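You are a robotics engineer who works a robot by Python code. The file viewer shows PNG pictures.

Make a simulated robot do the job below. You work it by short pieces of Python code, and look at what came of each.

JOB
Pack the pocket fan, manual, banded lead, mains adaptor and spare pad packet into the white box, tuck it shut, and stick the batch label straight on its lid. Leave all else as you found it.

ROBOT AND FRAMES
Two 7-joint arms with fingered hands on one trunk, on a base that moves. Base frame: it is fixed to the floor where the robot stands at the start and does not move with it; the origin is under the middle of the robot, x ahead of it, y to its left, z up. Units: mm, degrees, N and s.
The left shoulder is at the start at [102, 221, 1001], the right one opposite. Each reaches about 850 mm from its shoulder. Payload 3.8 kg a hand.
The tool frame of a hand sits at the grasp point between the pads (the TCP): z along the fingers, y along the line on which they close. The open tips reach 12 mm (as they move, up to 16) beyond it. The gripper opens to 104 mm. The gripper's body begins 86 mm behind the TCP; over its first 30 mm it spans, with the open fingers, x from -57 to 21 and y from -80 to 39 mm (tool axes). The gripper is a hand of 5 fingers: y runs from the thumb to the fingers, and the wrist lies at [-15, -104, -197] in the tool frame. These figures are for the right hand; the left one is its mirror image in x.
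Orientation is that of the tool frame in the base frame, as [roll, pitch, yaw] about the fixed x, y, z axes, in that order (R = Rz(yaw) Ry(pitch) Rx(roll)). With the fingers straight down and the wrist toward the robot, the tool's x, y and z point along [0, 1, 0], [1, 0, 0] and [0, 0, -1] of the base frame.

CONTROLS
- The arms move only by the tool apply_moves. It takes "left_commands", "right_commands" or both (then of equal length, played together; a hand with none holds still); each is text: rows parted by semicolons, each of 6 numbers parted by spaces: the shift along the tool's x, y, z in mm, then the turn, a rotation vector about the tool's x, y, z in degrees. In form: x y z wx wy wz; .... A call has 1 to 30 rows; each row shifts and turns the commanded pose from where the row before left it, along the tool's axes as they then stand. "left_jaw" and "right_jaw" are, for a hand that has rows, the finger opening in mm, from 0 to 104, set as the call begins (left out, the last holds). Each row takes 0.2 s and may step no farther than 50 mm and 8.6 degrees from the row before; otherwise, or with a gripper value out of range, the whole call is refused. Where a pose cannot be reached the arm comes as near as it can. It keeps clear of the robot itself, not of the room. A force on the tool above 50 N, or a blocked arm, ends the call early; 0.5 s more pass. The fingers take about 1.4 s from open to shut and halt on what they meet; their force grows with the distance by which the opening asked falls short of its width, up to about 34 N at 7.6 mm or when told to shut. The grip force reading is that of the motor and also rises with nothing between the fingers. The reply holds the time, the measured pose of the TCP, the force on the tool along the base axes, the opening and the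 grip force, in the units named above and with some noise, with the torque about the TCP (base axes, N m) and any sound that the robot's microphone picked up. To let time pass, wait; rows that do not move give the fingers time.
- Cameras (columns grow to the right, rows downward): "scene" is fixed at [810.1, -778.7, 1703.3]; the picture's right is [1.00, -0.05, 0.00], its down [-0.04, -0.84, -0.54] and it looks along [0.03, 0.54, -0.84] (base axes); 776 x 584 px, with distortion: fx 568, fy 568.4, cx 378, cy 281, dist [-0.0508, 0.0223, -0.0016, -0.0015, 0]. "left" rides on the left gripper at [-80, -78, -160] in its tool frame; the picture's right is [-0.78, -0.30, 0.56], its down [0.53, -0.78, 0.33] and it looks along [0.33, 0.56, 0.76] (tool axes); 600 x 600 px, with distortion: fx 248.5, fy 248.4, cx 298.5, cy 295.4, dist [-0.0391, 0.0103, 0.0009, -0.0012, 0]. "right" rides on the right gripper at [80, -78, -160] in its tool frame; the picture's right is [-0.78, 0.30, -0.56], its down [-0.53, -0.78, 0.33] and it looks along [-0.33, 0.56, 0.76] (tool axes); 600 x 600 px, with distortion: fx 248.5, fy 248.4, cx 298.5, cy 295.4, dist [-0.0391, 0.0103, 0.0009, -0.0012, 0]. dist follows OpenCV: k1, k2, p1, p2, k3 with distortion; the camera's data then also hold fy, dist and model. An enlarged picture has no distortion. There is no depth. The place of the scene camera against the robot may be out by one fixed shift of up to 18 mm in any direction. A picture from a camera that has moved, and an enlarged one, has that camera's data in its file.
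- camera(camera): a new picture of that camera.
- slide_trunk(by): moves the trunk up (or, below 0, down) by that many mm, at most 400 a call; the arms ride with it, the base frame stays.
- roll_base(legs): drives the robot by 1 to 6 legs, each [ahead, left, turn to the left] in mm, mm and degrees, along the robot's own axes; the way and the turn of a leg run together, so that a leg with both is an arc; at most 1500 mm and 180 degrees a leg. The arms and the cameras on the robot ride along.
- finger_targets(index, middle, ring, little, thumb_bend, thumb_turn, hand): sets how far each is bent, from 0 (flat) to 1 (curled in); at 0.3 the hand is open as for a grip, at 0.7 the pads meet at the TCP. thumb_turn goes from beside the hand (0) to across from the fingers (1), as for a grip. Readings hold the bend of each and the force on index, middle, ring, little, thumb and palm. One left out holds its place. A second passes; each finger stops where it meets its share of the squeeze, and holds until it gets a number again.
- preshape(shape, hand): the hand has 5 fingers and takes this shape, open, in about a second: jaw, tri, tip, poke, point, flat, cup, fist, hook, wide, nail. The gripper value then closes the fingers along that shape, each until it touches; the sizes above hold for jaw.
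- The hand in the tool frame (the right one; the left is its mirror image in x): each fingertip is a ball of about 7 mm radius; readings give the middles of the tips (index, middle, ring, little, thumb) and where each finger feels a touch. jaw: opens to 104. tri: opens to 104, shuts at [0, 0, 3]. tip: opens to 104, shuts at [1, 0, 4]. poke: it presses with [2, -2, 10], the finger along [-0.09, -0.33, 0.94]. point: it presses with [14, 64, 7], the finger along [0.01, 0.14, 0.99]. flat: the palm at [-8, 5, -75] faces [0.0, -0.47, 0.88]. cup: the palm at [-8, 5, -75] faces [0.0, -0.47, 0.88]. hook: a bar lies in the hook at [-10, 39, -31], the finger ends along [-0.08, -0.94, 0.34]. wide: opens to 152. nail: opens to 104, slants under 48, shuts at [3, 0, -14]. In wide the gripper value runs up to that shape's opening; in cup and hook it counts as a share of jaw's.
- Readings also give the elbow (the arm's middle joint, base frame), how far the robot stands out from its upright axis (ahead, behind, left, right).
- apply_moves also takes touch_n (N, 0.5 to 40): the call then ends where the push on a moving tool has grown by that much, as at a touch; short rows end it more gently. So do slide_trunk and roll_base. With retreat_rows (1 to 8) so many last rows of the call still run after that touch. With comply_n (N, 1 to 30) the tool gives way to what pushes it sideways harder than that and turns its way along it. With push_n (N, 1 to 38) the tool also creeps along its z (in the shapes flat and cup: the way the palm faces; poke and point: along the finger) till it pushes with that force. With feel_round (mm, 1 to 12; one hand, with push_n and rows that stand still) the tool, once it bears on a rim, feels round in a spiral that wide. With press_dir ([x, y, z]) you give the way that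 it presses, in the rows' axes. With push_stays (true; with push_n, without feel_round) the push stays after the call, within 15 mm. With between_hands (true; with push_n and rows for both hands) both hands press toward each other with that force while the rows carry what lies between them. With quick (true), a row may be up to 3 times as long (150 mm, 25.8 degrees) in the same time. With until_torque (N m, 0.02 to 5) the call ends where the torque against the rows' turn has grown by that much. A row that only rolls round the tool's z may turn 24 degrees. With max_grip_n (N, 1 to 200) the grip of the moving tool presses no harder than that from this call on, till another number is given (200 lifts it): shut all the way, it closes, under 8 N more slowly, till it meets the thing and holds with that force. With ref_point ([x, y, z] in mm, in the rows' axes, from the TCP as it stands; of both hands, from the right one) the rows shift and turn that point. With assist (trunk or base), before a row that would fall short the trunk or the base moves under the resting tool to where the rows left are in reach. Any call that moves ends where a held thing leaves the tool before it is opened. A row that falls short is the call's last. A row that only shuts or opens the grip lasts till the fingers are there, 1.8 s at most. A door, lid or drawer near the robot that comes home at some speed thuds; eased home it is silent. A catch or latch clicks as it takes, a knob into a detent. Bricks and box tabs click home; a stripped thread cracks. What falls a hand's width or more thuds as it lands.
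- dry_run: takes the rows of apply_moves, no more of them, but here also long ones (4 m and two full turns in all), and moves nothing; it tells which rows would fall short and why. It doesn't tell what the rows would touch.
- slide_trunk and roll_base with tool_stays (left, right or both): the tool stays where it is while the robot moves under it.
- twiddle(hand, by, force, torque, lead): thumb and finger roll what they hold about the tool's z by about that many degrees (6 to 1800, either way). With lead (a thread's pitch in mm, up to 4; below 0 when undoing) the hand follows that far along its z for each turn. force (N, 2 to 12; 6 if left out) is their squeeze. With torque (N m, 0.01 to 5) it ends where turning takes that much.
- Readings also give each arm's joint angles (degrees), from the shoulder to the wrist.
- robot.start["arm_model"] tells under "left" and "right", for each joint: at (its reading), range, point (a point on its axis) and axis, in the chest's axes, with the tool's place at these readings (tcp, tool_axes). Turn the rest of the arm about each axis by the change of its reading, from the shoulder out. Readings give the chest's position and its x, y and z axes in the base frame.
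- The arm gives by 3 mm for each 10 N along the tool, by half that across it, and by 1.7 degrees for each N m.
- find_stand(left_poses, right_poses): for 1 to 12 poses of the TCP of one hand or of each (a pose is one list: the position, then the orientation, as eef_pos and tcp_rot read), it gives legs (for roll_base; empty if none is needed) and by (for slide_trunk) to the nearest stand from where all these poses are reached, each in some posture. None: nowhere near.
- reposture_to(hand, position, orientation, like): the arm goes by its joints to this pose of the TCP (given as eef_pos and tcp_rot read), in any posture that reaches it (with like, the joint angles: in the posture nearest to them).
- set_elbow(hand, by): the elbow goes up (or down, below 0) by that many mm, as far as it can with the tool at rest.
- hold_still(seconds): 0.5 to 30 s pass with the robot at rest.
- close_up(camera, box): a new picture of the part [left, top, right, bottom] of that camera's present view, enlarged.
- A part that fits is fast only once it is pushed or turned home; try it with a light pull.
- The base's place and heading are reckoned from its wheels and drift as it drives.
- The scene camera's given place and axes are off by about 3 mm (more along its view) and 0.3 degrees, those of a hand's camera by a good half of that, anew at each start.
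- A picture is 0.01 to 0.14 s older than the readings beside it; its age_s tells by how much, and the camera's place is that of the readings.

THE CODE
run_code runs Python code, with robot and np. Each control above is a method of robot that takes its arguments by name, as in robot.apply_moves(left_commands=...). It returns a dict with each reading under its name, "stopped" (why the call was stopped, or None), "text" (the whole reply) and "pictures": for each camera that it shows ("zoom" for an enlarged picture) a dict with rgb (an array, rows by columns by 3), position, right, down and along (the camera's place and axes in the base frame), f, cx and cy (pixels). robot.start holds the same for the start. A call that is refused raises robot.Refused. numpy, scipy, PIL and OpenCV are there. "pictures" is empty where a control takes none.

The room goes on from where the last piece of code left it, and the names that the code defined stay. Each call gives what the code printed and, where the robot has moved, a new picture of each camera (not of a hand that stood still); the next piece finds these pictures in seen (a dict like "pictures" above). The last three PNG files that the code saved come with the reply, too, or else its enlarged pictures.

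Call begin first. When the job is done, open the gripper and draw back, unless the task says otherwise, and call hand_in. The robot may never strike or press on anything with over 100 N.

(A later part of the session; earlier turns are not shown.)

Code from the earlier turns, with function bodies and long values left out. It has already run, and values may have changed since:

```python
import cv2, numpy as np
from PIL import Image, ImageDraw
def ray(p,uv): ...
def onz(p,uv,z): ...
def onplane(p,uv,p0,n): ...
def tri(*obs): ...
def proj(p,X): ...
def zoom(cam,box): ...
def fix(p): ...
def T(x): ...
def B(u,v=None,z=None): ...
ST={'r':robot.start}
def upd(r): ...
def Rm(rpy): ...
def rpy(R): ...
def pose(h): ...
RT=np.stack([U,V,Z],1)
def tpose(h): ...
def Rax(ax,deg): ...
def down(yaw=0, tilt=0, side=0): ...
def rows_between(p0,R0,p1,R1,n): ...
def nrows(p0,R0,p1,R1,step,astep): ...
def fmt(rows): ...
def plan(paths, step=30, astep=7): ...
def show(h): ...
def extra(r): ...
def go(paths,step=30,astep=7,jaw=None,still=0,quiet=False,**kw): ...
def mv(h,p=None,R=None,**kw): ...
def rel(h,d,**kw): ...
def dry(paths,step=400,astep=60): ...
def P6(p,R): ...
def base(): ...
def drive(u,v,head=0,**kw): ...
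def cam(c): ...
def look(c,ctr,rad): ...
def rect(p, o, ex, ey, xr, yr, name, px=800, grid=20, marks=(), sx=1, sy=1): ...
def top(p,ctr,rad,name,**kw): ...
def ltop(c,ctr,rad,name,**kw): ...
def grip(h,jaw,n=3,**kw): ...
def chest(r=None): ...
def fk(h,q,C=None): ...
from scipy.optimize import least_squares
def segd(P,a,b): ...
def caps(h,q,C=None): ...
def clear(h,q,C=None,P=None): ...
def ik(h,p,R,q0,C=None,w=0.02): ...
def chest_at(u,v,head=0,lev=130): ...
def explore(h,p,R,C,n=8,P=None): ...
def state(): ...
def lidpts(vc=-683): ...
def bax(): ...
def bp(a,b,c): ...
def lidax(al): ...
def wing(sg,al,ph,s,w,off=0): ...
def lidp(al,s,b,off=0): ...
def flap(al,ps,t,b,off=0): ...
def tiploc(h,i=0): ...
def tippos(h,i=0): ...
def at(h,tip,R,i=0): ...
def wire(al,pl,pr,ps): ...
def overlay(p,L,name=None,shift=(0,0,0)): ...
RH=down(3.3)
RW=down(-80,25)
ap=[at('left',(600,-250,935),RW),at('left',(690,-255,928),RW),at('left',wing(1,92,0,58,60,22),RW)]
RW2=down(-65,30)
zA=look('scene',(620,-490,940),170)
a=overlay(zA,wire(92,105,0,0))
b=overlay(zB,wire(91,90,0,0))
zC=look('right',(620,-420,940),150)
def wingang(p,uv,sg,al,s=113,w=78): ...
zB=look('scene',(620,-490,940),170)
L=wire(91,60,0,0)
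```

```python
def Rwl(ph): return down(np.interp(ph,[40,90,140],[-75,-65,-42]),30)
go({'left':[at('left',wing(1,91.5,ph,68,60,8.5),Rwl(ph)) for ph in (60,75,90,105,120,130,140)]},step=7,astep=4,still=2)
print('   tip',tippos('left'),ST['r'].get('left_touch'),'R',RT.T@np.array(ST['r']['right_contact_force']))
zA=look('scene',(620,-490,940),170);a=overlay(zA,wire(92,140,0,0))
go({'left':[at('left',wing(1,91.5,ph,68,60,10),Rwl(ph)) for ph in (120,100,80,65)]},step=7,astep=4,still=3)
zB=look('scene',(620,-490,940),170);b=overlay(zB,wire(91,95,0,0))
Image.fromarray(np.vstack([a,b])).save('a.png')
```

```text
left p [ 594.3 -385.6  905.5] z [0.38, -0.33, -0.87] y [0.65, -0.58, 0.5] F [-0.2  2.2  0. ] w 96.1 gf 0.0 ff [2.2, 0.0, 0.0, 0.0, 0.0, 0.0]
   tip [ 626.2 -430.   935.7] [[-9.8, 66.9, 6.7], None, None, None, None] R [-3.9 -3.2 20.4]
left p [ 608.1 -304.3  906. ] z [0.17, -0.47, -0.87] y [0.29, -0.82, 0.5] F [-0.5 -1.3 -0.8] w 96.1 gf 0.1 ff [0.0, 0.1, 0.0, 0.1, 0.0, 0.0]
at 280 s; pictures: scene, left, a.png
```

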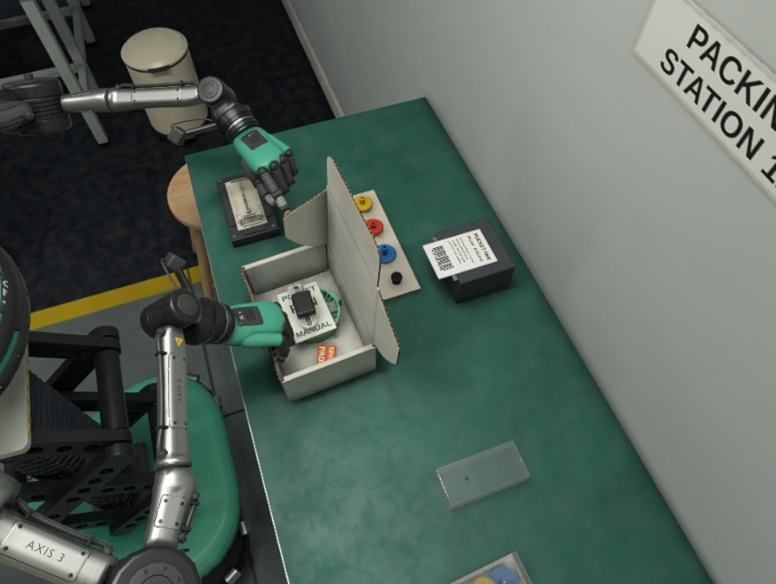

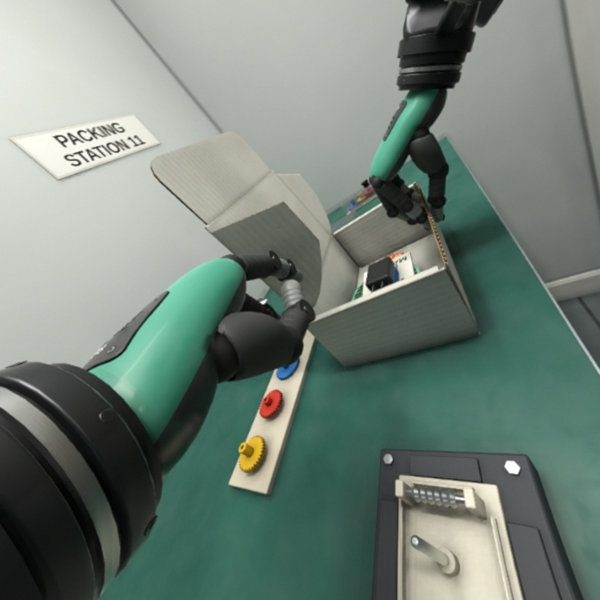

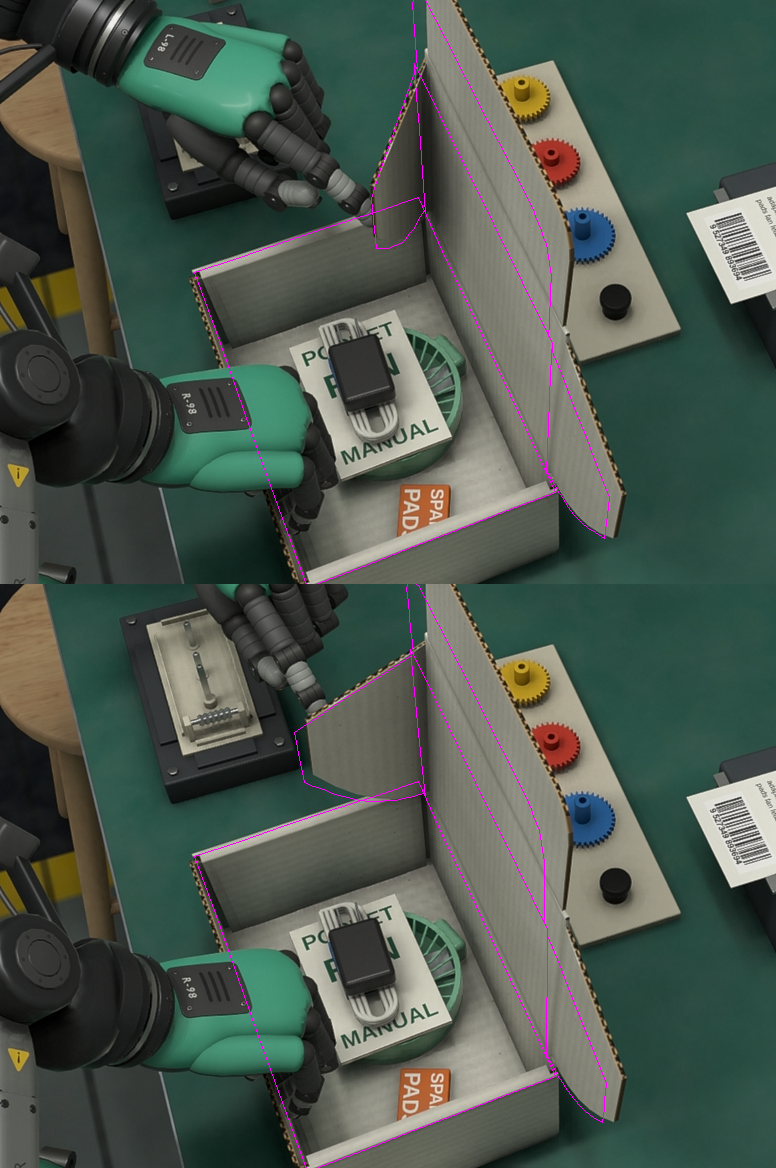

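```python
def fit(obs,x0):
    # obs: (picture, uv, fn(x)->point)
    f=lambda x:np.concatenate([proj(p,B(fn(x)))[0]-np.array(uv) for p,uv,fn in obs])
    s=least_squares(f,np.array(x0,float));print('fit',s.x,'res',s.fun);return s.x
fit([(zB,(308,132),lambda x:wing(1,x[0],x[1],113,78)),(zB,(311,190),lambda x:wing(1,x[0],x[1],64,78)),(zB,(426,52),lambda x:lidp(x[0],148,104)),(zB,(566,329),lambda x:lidp(x[0],148,-104)),(zB,(625,493),lambda x:wing(-1,x[0],x[2],113,78))],[95,95,0])
mv('left',(570,-290,950),down(-50,20),step=15)
grip('right',44,n=3)
mv('right',bp(-160,-28,60),RH,step=15)
mv('right',(520,-740,950),down(45,15),step=25);state()
r=upd(robot.preshape(shape='jaw',hand='left'))
```

```text
fit [95.6 93.6 -1.1] res [-1.5  3.3 -0.7 -2.3  3.2  5.5  2.6  7.4 -0.2 -0.7]
left p [ 571.4 -290.7  949.9] z [0.22, -0.26, -0.94] y [0.6, -0.72, 0.34] F [-0.3 -0.   0. ] w 96.1 gf 0.1 ff [0.1, 0.0, 0.0, 0.1, 0.0, 0.0]
right p [ 520.1 -530.6  837.2] z [0.01, -0.0, -1.0] y [1.0, 0.06, 0.01] F [-0.2 -0.4 -0.1] w 44.1 gf 0.0 ff [0.0, 0.0, 0.1, 0.0, 0.0, 0.0]
  tips [[6.3, 28.2, 4.5], [-11.6, 29.1, 4.6], [-28.1, 29.2, -0.1], [-41.9, 32.2, -11.9], [-0.5, -29.7, 3.3]] touch None None
right p [ 514.8 -530.1  926.8] z [-0.0, 0.0, -1.0] y [1.0, 0.05, -0.0] F [ 0.4 -0.1 -0.3] w 44.3 gf 0.1 ff [0.0, 0.1, 0.1, 0.0, 0.0, 0.1]
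right p [ 520.  -739.9  950.4] z [0.18, 0.18, -0.97] y [0.68, 0.69, 0.26] F [1.1 0.5 1.2] w 44.3 gf 0.0 ff [0.1, 0.1, 0.0, 0.1, 0.1, 0.0]
base (array([ 101. , -473.6]), 0.0) trunk [-234.0, 223.0] out [516.0, 382.0, 577.0, 580.0]
  left [32.8, 77.9, -31.3, 123.0, 94.1, -35.9, -19.4] elbow [ 203.2   28.9 1096.9] {'upper': 541, 'fore': 367, 'wrist': 234, 'cam': 330, 'stalk': 340, 'wallR': 808, 'table': 206}
  right [58.7, 100.8, -62.0, 127.7, 116.4, -29.9, -34.8] elbow [ 127.9 -982.7 1185.2] {'upper': 465, 'fore': 205, 'wrist': 103, 'cam': 249, 'stalk': 202, 'wallR': 74, 'table': 211}
at 289 s; pictures: scene, right, left
```

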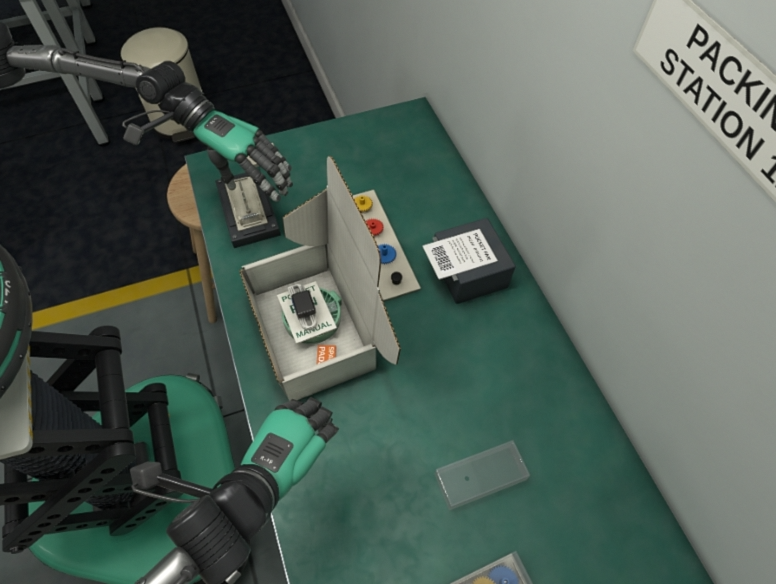

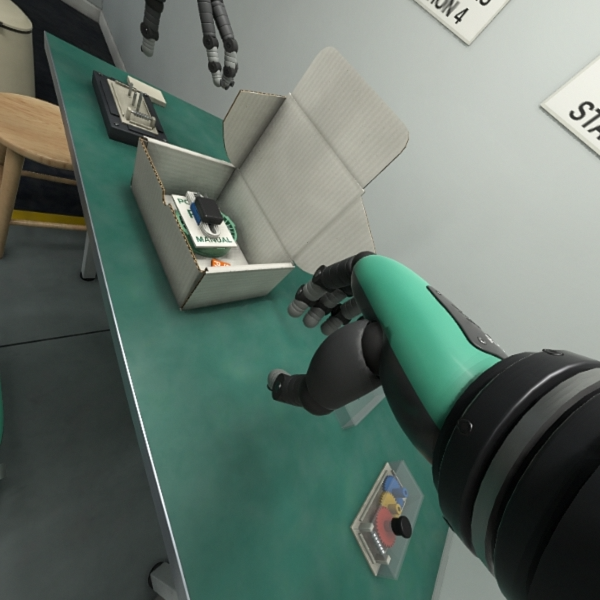

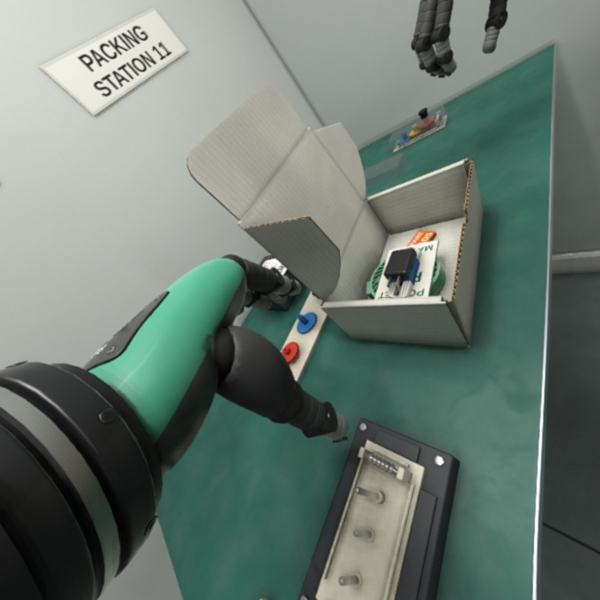

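```python
go({'left':[((510,-340,950),down(-20,10)),(bp(-158,28,55),RH)]},step=25,jaw=44);state()
S9=ltop('scene',(590,-500,867),150,'a',grid=10,px=1000)
L9=ltop('left',(590,-500,867),150,'b',grid=10,px=1000)
```

```text
left p [ 517.3 -336.6  951.3] z [0.17, -0.08, -0.98] y [0.91, -0.38, 0.18] F [-0.5 -0.   0.1] w 43.4 gf 0.0 ff [0.0, 0.0, 0.0, 0.0, 0.1, 0.0]
base (array([ 101. , -473.6]), 0.0) trunk [-234.0, 223.0] out [486.0, 382.0, 556.0, 581.0]
  left [37.6, 67.2, -35.9, 143.9, 43.1, -68.0, 45.0] elbow [ 233.3    8.9 1055. ] {'upper': 541, 'fore': 339, 'wrist': 213, 'cam': 294, 'stalk': 307, 'wallR': 718, 'table': 213}
  right [58.7, 100.7, -61.9, 127.7, 116.3, -30.1, -34.6] elbow [ 126.7 -980.4 1184. ] {'upper': 465, 'fore': 205, 'wrist': 103, 'cam': 249, 'stalk': 202, 'wallR': 74, 'table': 211}
at 293 s; pictures: scene, left, a.png, b.png
```

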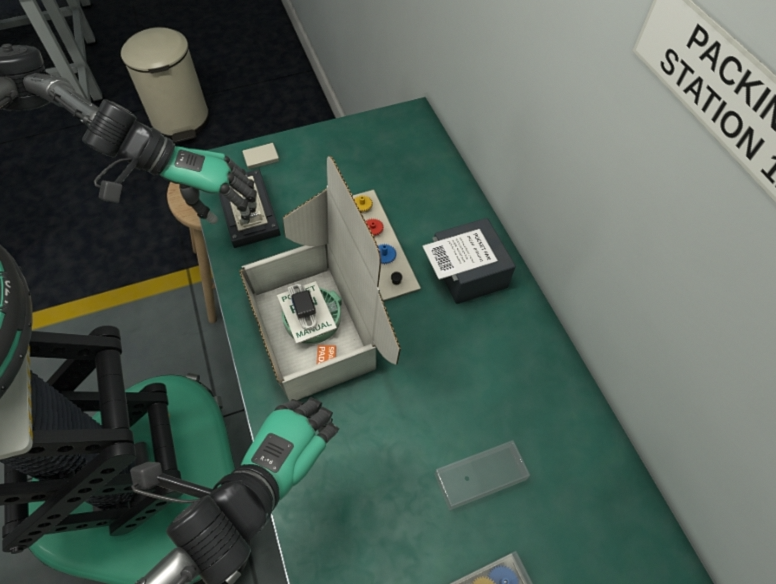

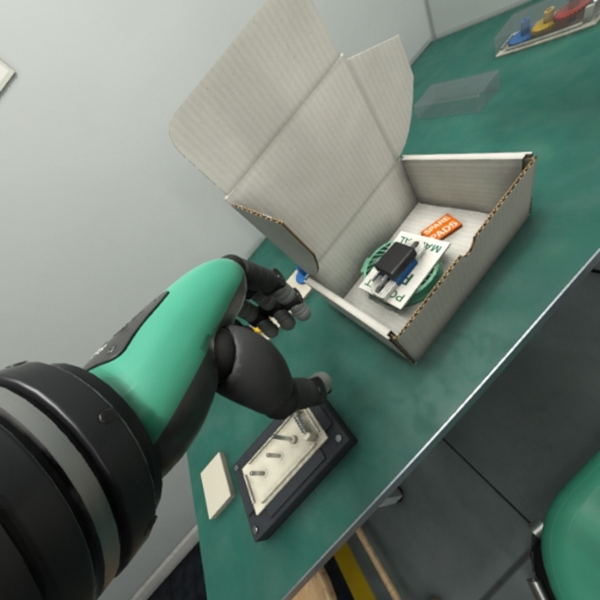

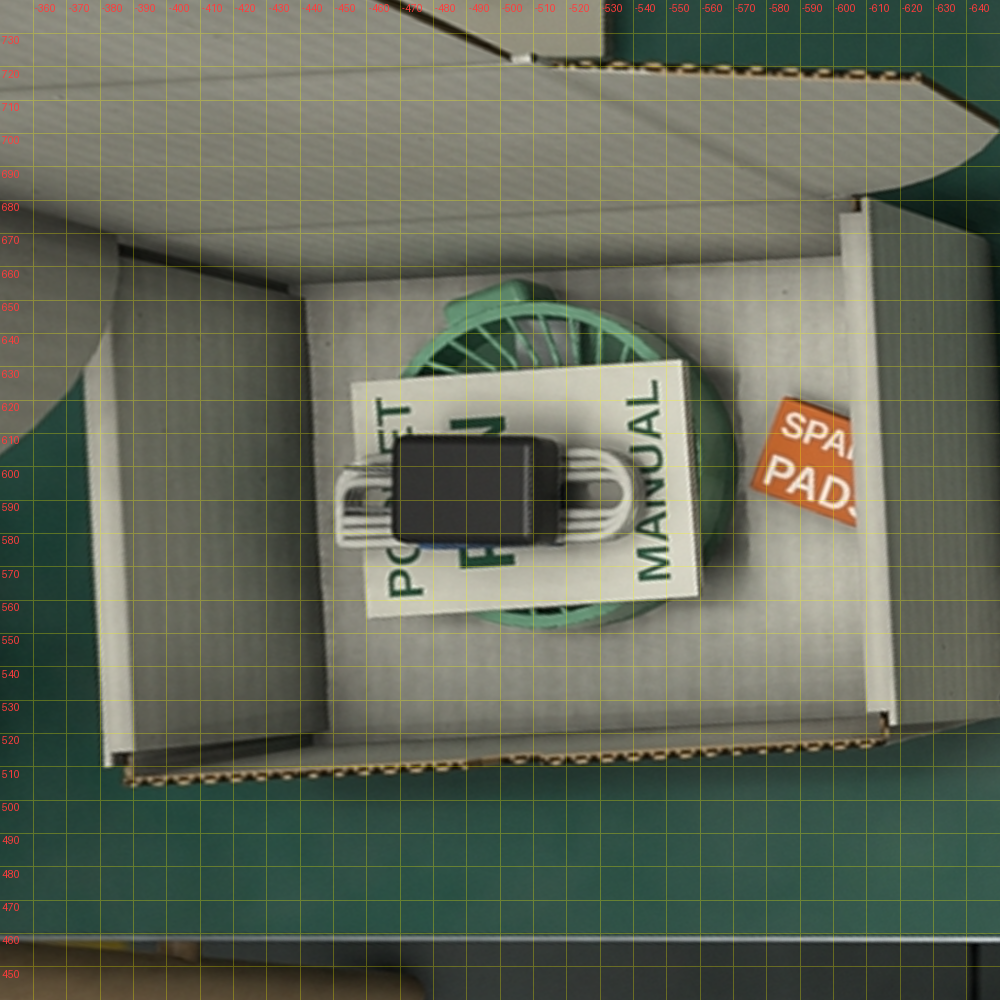

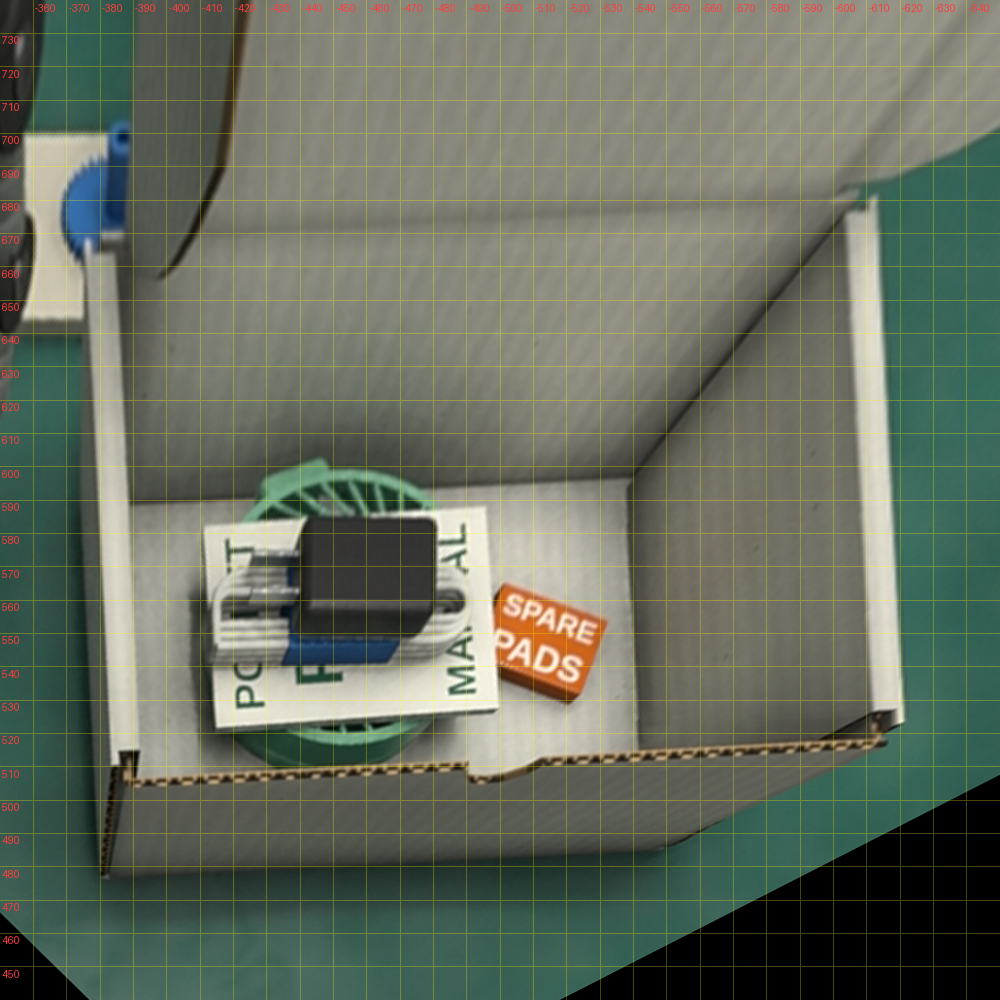

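```python
a=look('left',bp(-154,112,-30),60);b=look('left',bp(-154,-112,-30),60);c=look('right',bp(-154,-112,-40),70);d=look('right',bp(0,-112,-30),70)
Image.fromarray(np.vstack([np.hstack([a['rgb'],b['rgb']]),np.hstack([c['rgb'],d['rgb']])])).save('a.png')
e=look('scene',bp(-77,-112,-40),100);Image.fromarray(e['rgb']).save('b.png')
```

```text
at 293 s; pictures: a.png, b.png
```

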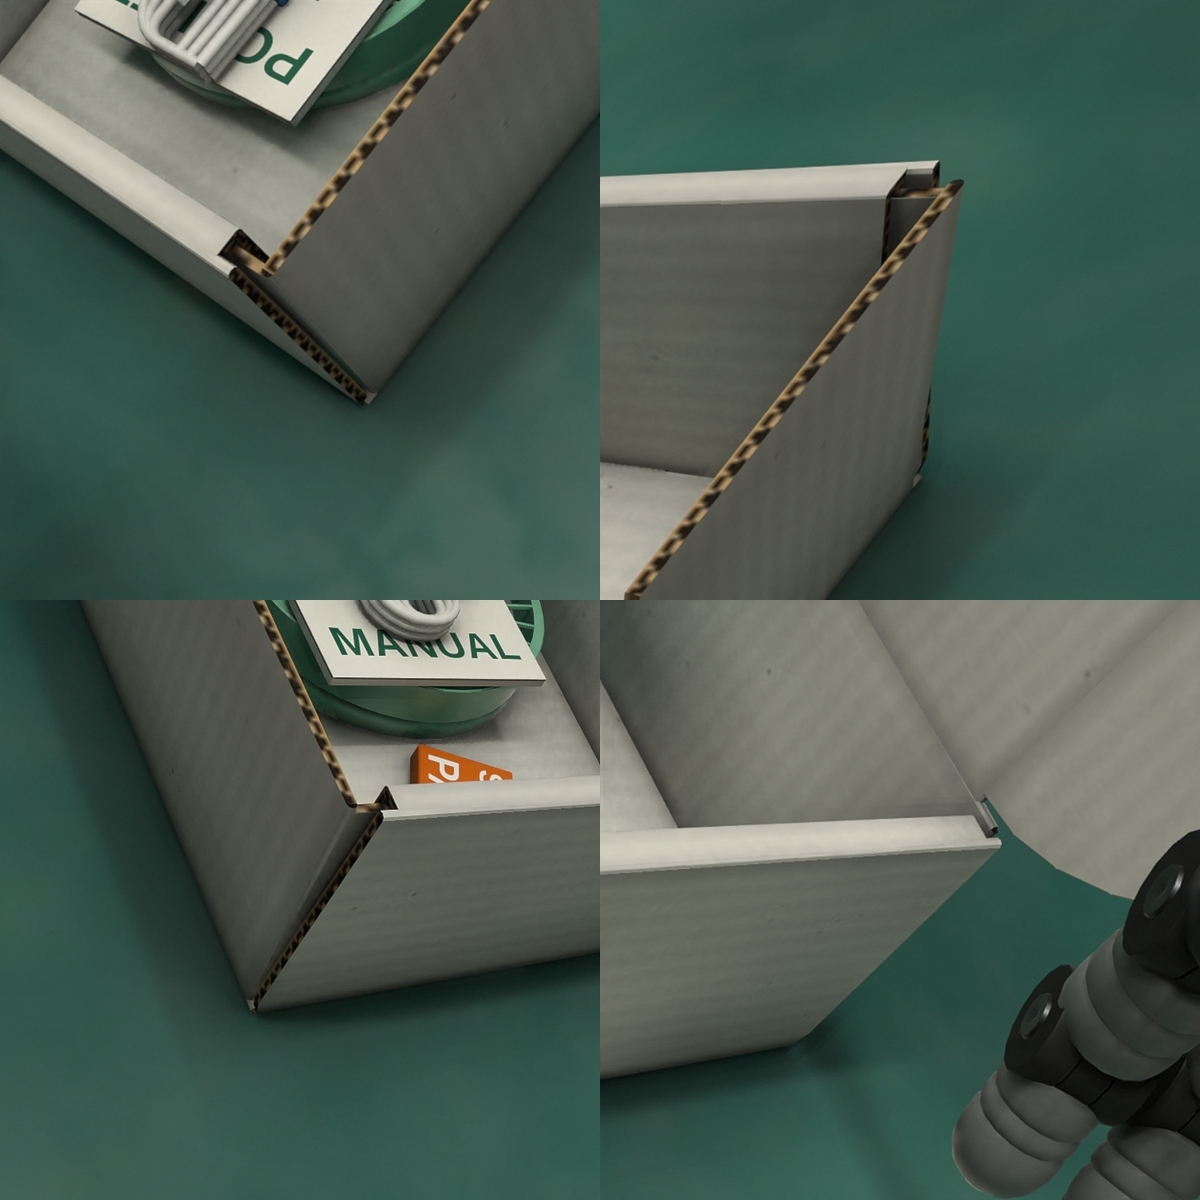

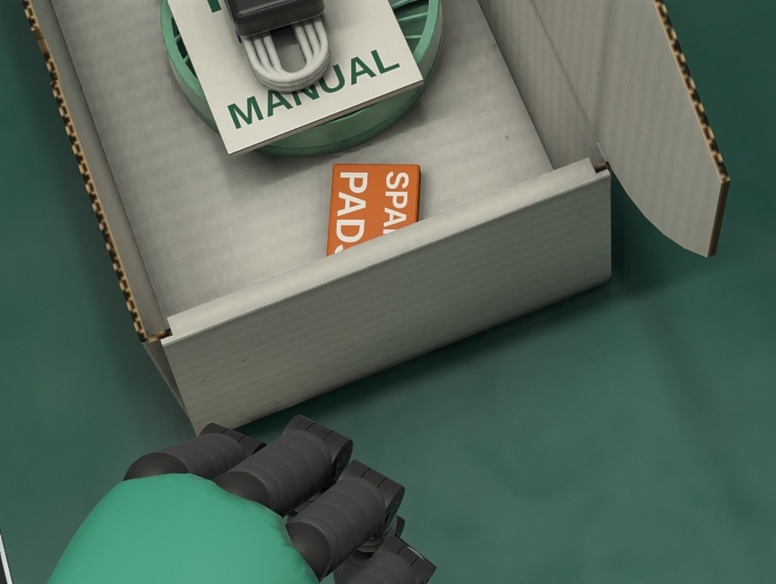

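```python
drive(30,-478,0,tool_stays='both');state();show('left');show('right')
dry({'left':[(bp(-160,28,55),RH),(bp(-160,28,-16),RH)]})
mv('left',bp(-160,28,55),RH,step=25,jaw=44);state()
L9=ltop('left',(590,-500,867),150,'b',grid=10,px=1000)
```

```text
base (array([  26.1, -477.4]), -0.3000000000000007) None
base (array([  26.1, -477.4]), -0.3000000000000007) trunk [-233.0, 224.0] out [558.0, 374.0, 535.0, 576.0]
  left [44.5, 57.7, -38.4, 129.5, 45.5, -68.2, 35.3] elbow [ 197.8  -19.3 1030.8] {'upper': 590, 'fore': 339, 'wrist': 213, 'cam': 294, 'stalk': 307, 'wallR': 718, 'table': 196}
  right [59.6, 84.6, -57.2, 113.8, 107.1, -38.4, -28.6] elbow [ 124.6 -983.7 1138.6] {'upper': 509, 'fore': 203, 'wrist': 102, 'cam': 247, 'stalk': 200, 'wallR': 73, 'table': 209}
left p [ 516.7 -336.5  949.8] z [0.16, -0.07, -0.98] y [0.91, -0.38, 0.18] F [ 0.2 -0.2 -0.1] w 43.4 gf 0.1 ff [0.0, 0.0, 0.0, 0.0, 0.1, 0.1]
right p [ 521.2 -740.8  949.9] z [0.18, 0.18, -0.97] y [0.68, 0.69, 0.26] F [-0.2  0.3  0.6] w 44.3 gf 0.1 ff [0.0, 0.0, 0.0, 0.1, 0.0, 0.0]
every row is in reach
left fingertips at the last pose, as now bent (base frame): [[655.0, -302.0, 848.0], [649.0, -286.0, 848.0], [644.0, -271.0, 851.0], [641.0, -255.0, 864.0], [597.0, -317.0, 849.0]]
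left p [ 509.8 -474.   923.7] z [-0.0, 0.0, -1.0] y [1.0, 0.06, -0.0] F [-0.9 -0.8 -0.1] w 43.4 gf 0.1 ff [0.0, 0.1, 0.0, 0.0, 0.1, 0.0]
base (array([  26.2, -477.3]), -0.3000000000000007) trunk [-233.0, 224.0] out [557.0, 375.0, 357.0, 575.0]
  left [57.0, 19.0, -56.7, 113.1, 20.2, -105.2, 64.1] elbow [ 305.  -184.4  982.8] {'upper': 421, 'fore': 242, 'wrist': 127, 'cam': 198, 'stalk': 211, 'wallR': 527, 'table': 147}
  right [59.6, 84.6, -57.2, 113.8, 107.1, -38.3, -28.6] elbow [ 124.6 -983.7 1138.6] {'upper': 510, 'fore': 204, 'wrist': 102, 'cam': 248, 'stalk': 201, 'wallR': 74, 'table': 210}
at 297 s; pictures: scene, left, b.png
```

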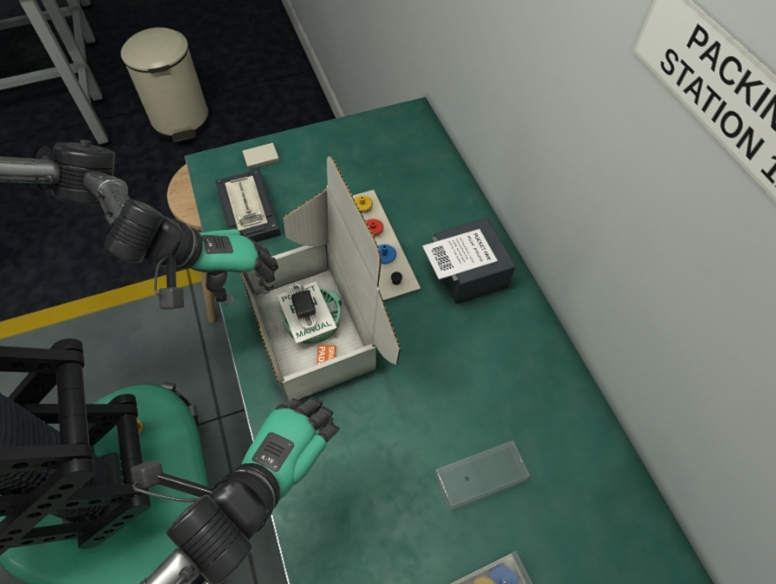

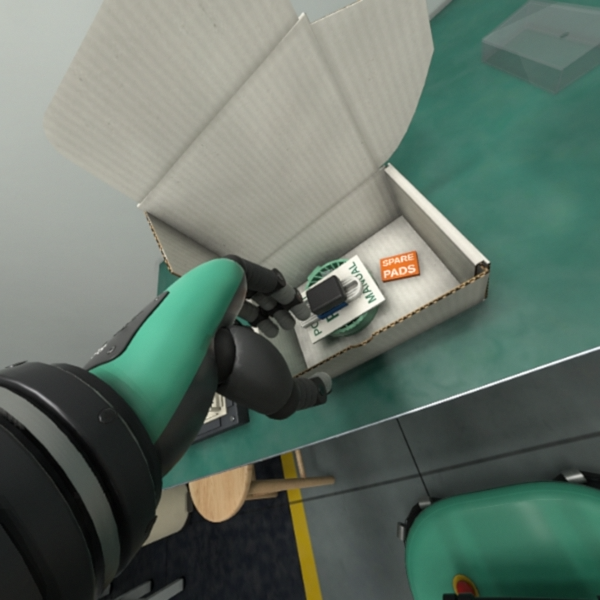

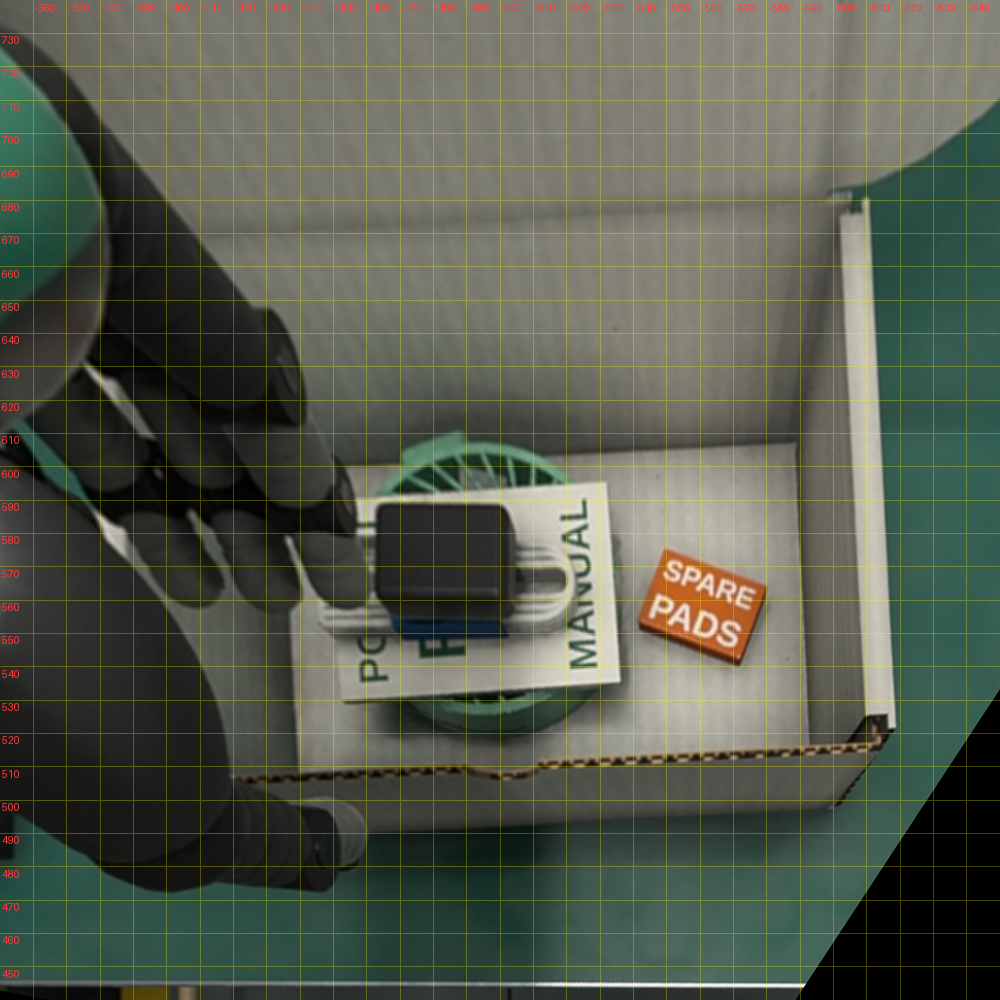

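```python
mv('left',bp(-158,28,20),RH,step=15)
mv('left',bp(-158,28,-16),RH,step=5,touch_n=3)
grip('left',0,n=6,max_grip_n=30)
r=upd(robot.apply_moves(left_commands=fmt([np.zeros(6)]*6),push_n=15));extra(r);show('left')
r=upd(robot.apply_moves(left_commands=fmt([np.array([0,1.5,0,0,0,0])]*4+[np.zeros(6)]*3),push_n=15,push_stays=True));extra(r);show('left');print(r.get('left_touch'))
L10=ltop('left',(540,-580,867),60,'a',grid=10,px=700)
S10=ltop('scene',(590,-500,867),150,'b',grid=10,px=1000)
```

```text
left p [ 513.3 -474.2  885.7] z [0.0, -0.0, -1.0] y [1.0, 0.06, -0.0] F [0.6 0.1 0. ] w 43.4 gf 0.1 ff [0.0, 0.0, 0.0, 0.0, 0.0, 0.1]
left p [ 512.8 -473.7  851.7] z [-0.0, -0.0, -1.0] y [1.0, 0.06, -0.0] F [ 0.1 -0.6 -0.2] w 43.4 gf 0.0 ff [0.1, 0.0, 0.0, 0.0, 0.0, 0.0]
left p [ 513.  -474.   850.8] z [-0.0, 0.0, -1.0] y [1.0, 0.05, -0.0] F [ 0.5 -0.   0.2] w 0.2 gf 30.1 ff [15.2, 7.5, 3.3, 3.0, 29.4, 0.0]
  tips [[-7.7, 5.8, 3.9], [8.7, 6.0, 4.1], [27.4, 5.8, -0.2], [42.0, 3.9, -12.4], [-0.6, -6.5, 3.7]] touch [[-8.1, 1.5, 3.6], [8.6, 2.4, 3.6], [27.5, 1.1, 0.5], [42.4, -0.4, -12.3], [-1.2, -2.3, 2.2]] None
left p [ 513.7 -474.5  850.5] z [0.01, 0.0, -1.0] y [1.0, 0.05, 0.01] F [-1.9  1.5 14.1] w 0.2 gf 30.1 ff [16.3, 8.5, 3.7, 3.2, 32.1, 0.0]
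left p [ 517.3 -475.8  849.3] z [0.01, 0.0, -1.0] y [1.0, 0.05, 0.01] F [-6.6  0.1 13.9] w 0.2 gf 30.0 ff [13.0, 7.3, 3.3, 3.3, 33.3, 0.0]
[[-4.5, 1.6, 3.1], [11.0, 0.1, 3.2], [27.2, -0.3, -0.2], [42.2, -1.4, -12.0], [-0.8, -2.0, 2.6]]
at 306 s; pictures: scene, left, a.png, b.png
```

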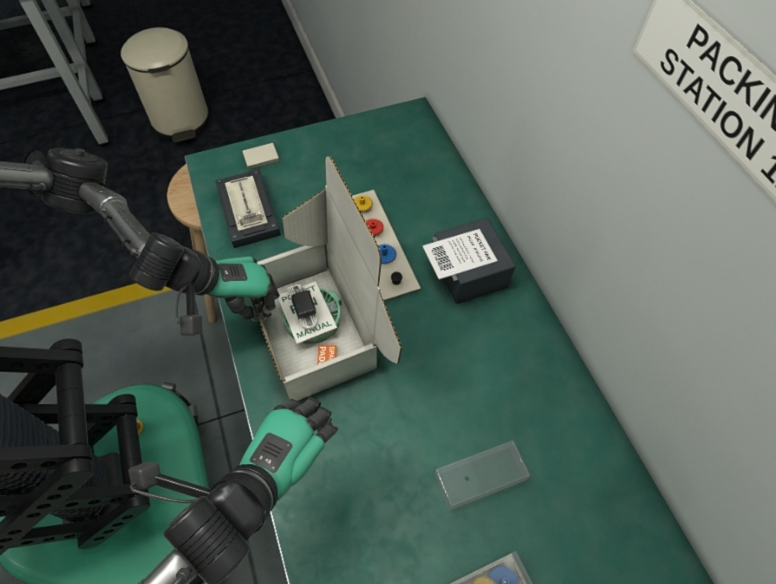

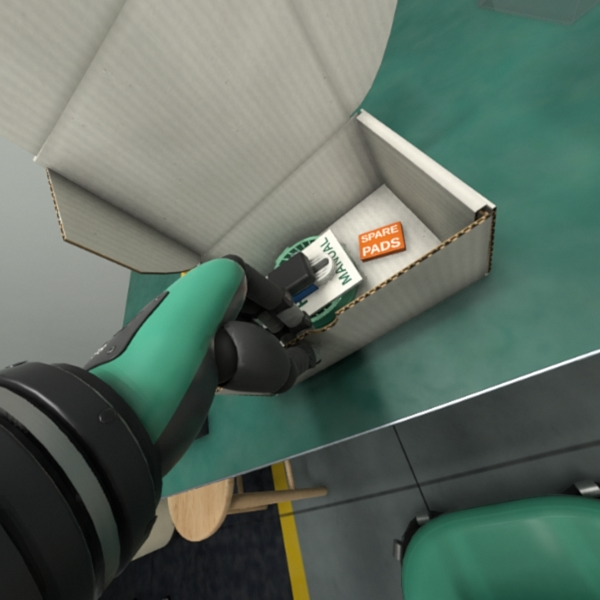

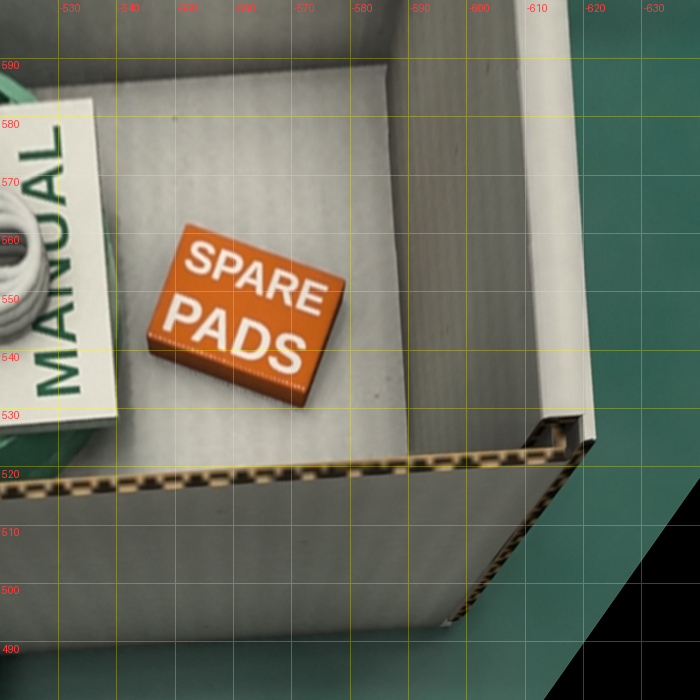

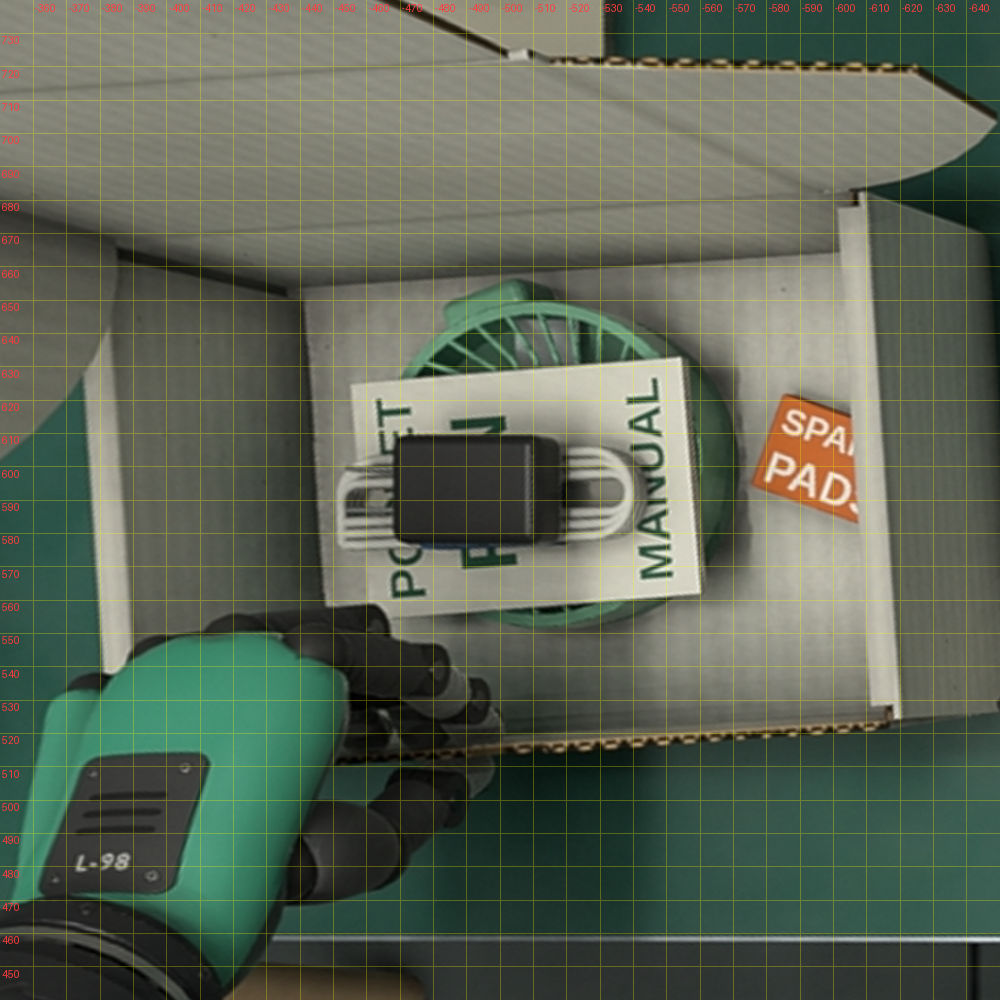

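```python
r=upd(robot.apply_moves(left_commands=fmt([np.array([0,-1.,0,0,0,0])]*1+[np.zeros(6)]*3),push_n=15,push_stays=True));extra(r);show('left')
BX={'O':np.array([673.5,-492.5,867.]),'ang':3.7}
r=upd(robot.preshape(shape='point',hand='right'));print(r['right_fingertips'])
def Rwr(ph): return down(np.interp(ph,[0,40,90,140],[72,72,68,49]),np.interp(ph,[0,40],[27,30]))
ap=[at('right',(620,-730,935),Rwr(0)),at('right',(712,-725,928),Rwr(0)),at('right',wing(-1,95,0,58,62,20),Rwr(0))]
dry({'right':ap+[at('right',wing(-1,92,ph,60,60,8.5),Rwr(ph)) for ph in (30,60,90,120,140)]})
```

```text
left p [ 517.4 -475.7  849.3] z [0.01, 0.0, -1.0] y [1.0, 0.05, 0.01] F [-6.4  0.4 15.2] w 0.2 gf 29.8 ff [13.4, 7.5, 2.8, 3.1, 32.6, 0.0]
[[13.6, 63.7, -0.7], [-8.5, -6.3, -55.8], [-24.7, -11.7, -56.2], [-36.5, -10.8, -62.2], [17.7, 32.7, -28.5]]
right hand would fall short: row 2, 3 (row 2: the arm is stretched; short by 45.0 mm and 0.0 degrees; another posture of the arm reaches the last pose; with assist the robot looks for a place from which the rows are in reach)
right fingertips at the last pose, as now bent (base frame): [[771.0, -351.0, 928.0], [755.0, -442.0, 940.0], [768.0, -452.0, 939.0], [778.0, -459.0, 944.0], [751.0, -386.0, 936.0]]
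at 309 s; pictures: scene, right
```

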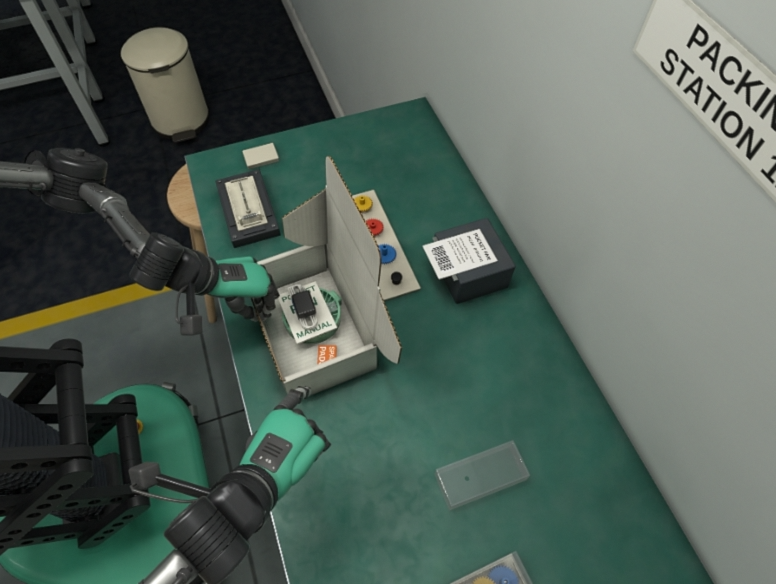

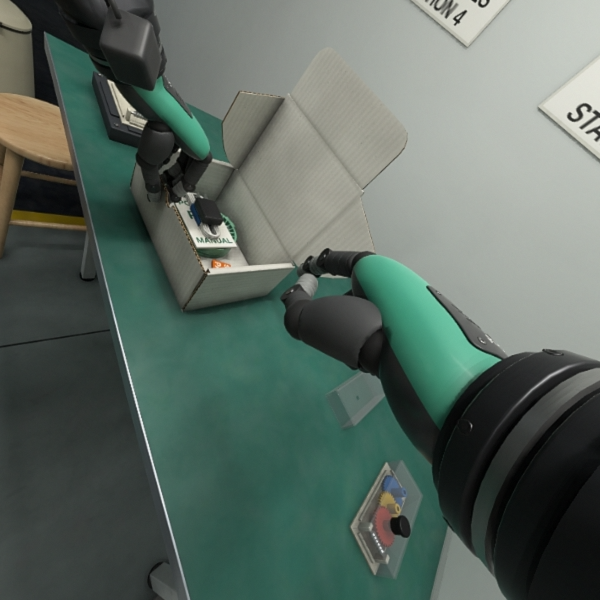

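```python
def Rwr(ph): return down(np.interp(ph,[0,30,90,140],[57,62,68,49]),np.interp(ph,[0,40],[30,30]))
ap=[at('right',(620,-725,935),Rwr(0)),at('right',(709,-705,930),Rwr(0)),at('right',wing(-1,95,0,60,62,20),Rwr(0))]
r=dry({'right':ap+[at('right',wing(-1,92,ph,60,60,8.5),Rwr(ph)) for ph in (30,60,90,120,140)]})
print(wing(-1,95,0,60,78,0))
if 'every row' in r['text']:
    go({'right':ap},step=18);state()
    zA=look('scene',(620,-520,940),200);overlay(zA,wire(95,94,0,0),'a')
```

```text
every row is in reach
right fingertips at the last pose, as now bent (base frame): [[771.0, -351.0, 928.0], [755.0, -442.0, 940.0], [768.0, -452.0, 939.0], [778.0, -459.0, 944.0], [751.0, -386.0, 936.0]]
[ 690.5 -673.8  926.8]
right p [ 692.5 -710.3  891.6] z [0.27, 0.42, -0.87] y [0.47, 0.73, 0.5] F [ 1.1 -2.1 -0.4] w 96.2 gf 0.0 ff [1.6, 0.0, 0.0, 0.0, 0.1, 0.0]
base (array([  26.1, -477.4]), -0.3000000000000007) trunk [-233.0, 224.0] out [708.0, 375.0, 369.0, 469.0]
  left [51.5, 21.3, -61.4, 108.8, 15.1, -94.4, 65.6] elbow [ 280.6 -173.8  960.6] {'upper': 442, 'fore': 218, 'wrist': 114, 'cam': 190, 'stalk': 201, 'wallR': 527, 'table': 117}
  right [64.8, 43.1, -54.2, 55.3, 128.1, -53.5, -77.0] elbow [ 273.5 -880.9 1045.8] {'upper': 329, 'fore': 18, 'wrist': -44, 'cam': 81, 'stalk': 23, 'wallR': 178, 'table': 138}
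at 312 s; pictures: scene, right, a.png
```

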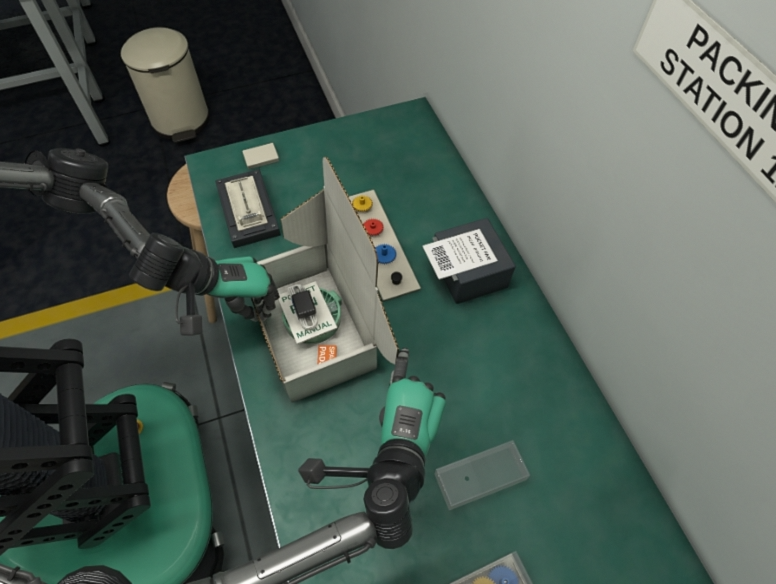

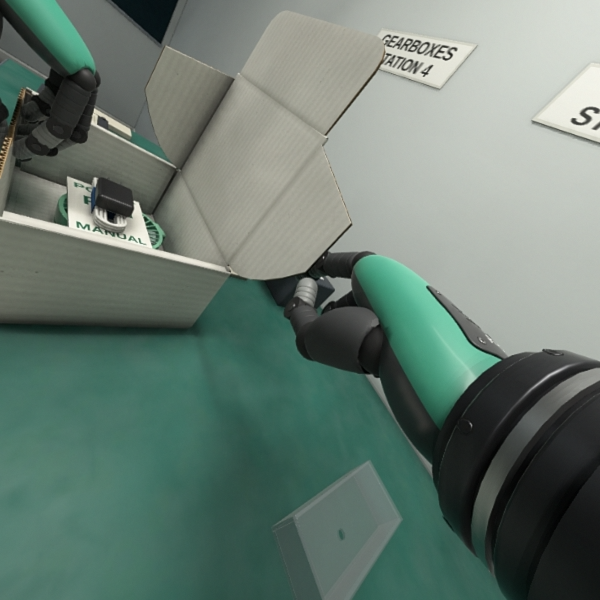

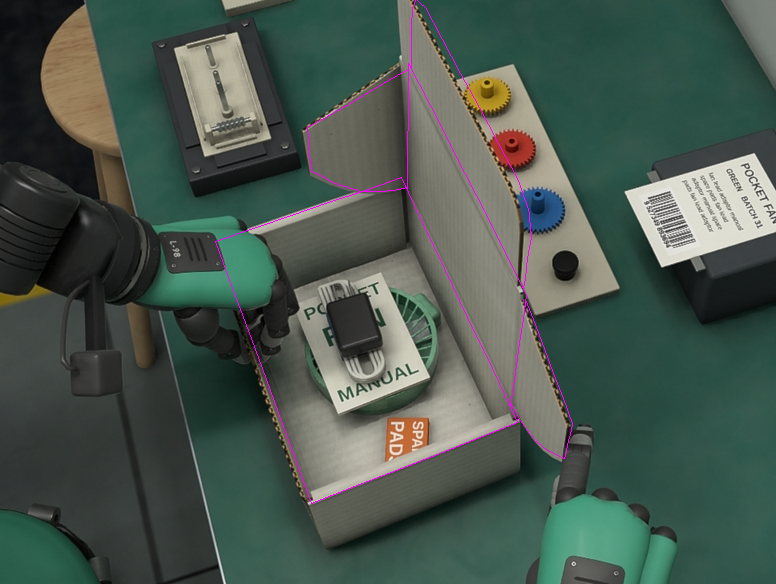

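```python
go({'right':[at('right',wing(-1,al,ph,62,58,off),Rwr(ph)) for ph,al,off in ((10,93,15),(20,92,12),(35,91,9),(50,91,8.5))]},step=5,astep=3,still=2)
print('   tip',tippos('right'),ST['r'].get('right_touch'))
zA=look('scene',(620,-520,940),170);a=overlay(zA,wire(90,94,50,0))
go({'right':[at('right',wing(-1,al,ph,66,60,8.5),Rwr(ph)) for ph,al in ((65,91),(80,92),(95,93))]},step=6,astep=3,still=2)
print('   tip',tippos('right'),ST['r'].get('right_touch'))
zB=look('scene',(620,-520,940),170);b=overlay(zB,wire(93,94,95,0))
Image.fromarray(np.vstack([a,b])).save('a.png')
```

```text
right p [ 633.1 -697.7  899.9] z [0.22, 0.45, -0.87] y [0.39, 0.77, 0.5] F [ 2.  -2.2 -0.3] w 96.2 gf 0.0 ff [2.6, 0.0, 0.1, 0.0, 0.0, 0.0]
   tip [ 645.6 -644.4  929.6] [[18.2, 67.2, 5.5], None, None, None, None]
right p [ 612.5 -656.1  907.6] z [0.2, 0.46, -0.86] y [0.34, 0.79, 0.51] F [-0.8 -1.3  0.6] w 0.0 gf 0.1 ff [1.5, 0.0, 0.0, 0.0, 0.0, 0.1]
   tip [ 621.9 -601.5  939.7] [[17.9, 69.4, 5.3], None, None, None, None]
at 318 s; pictures: scene, right, a.png
```

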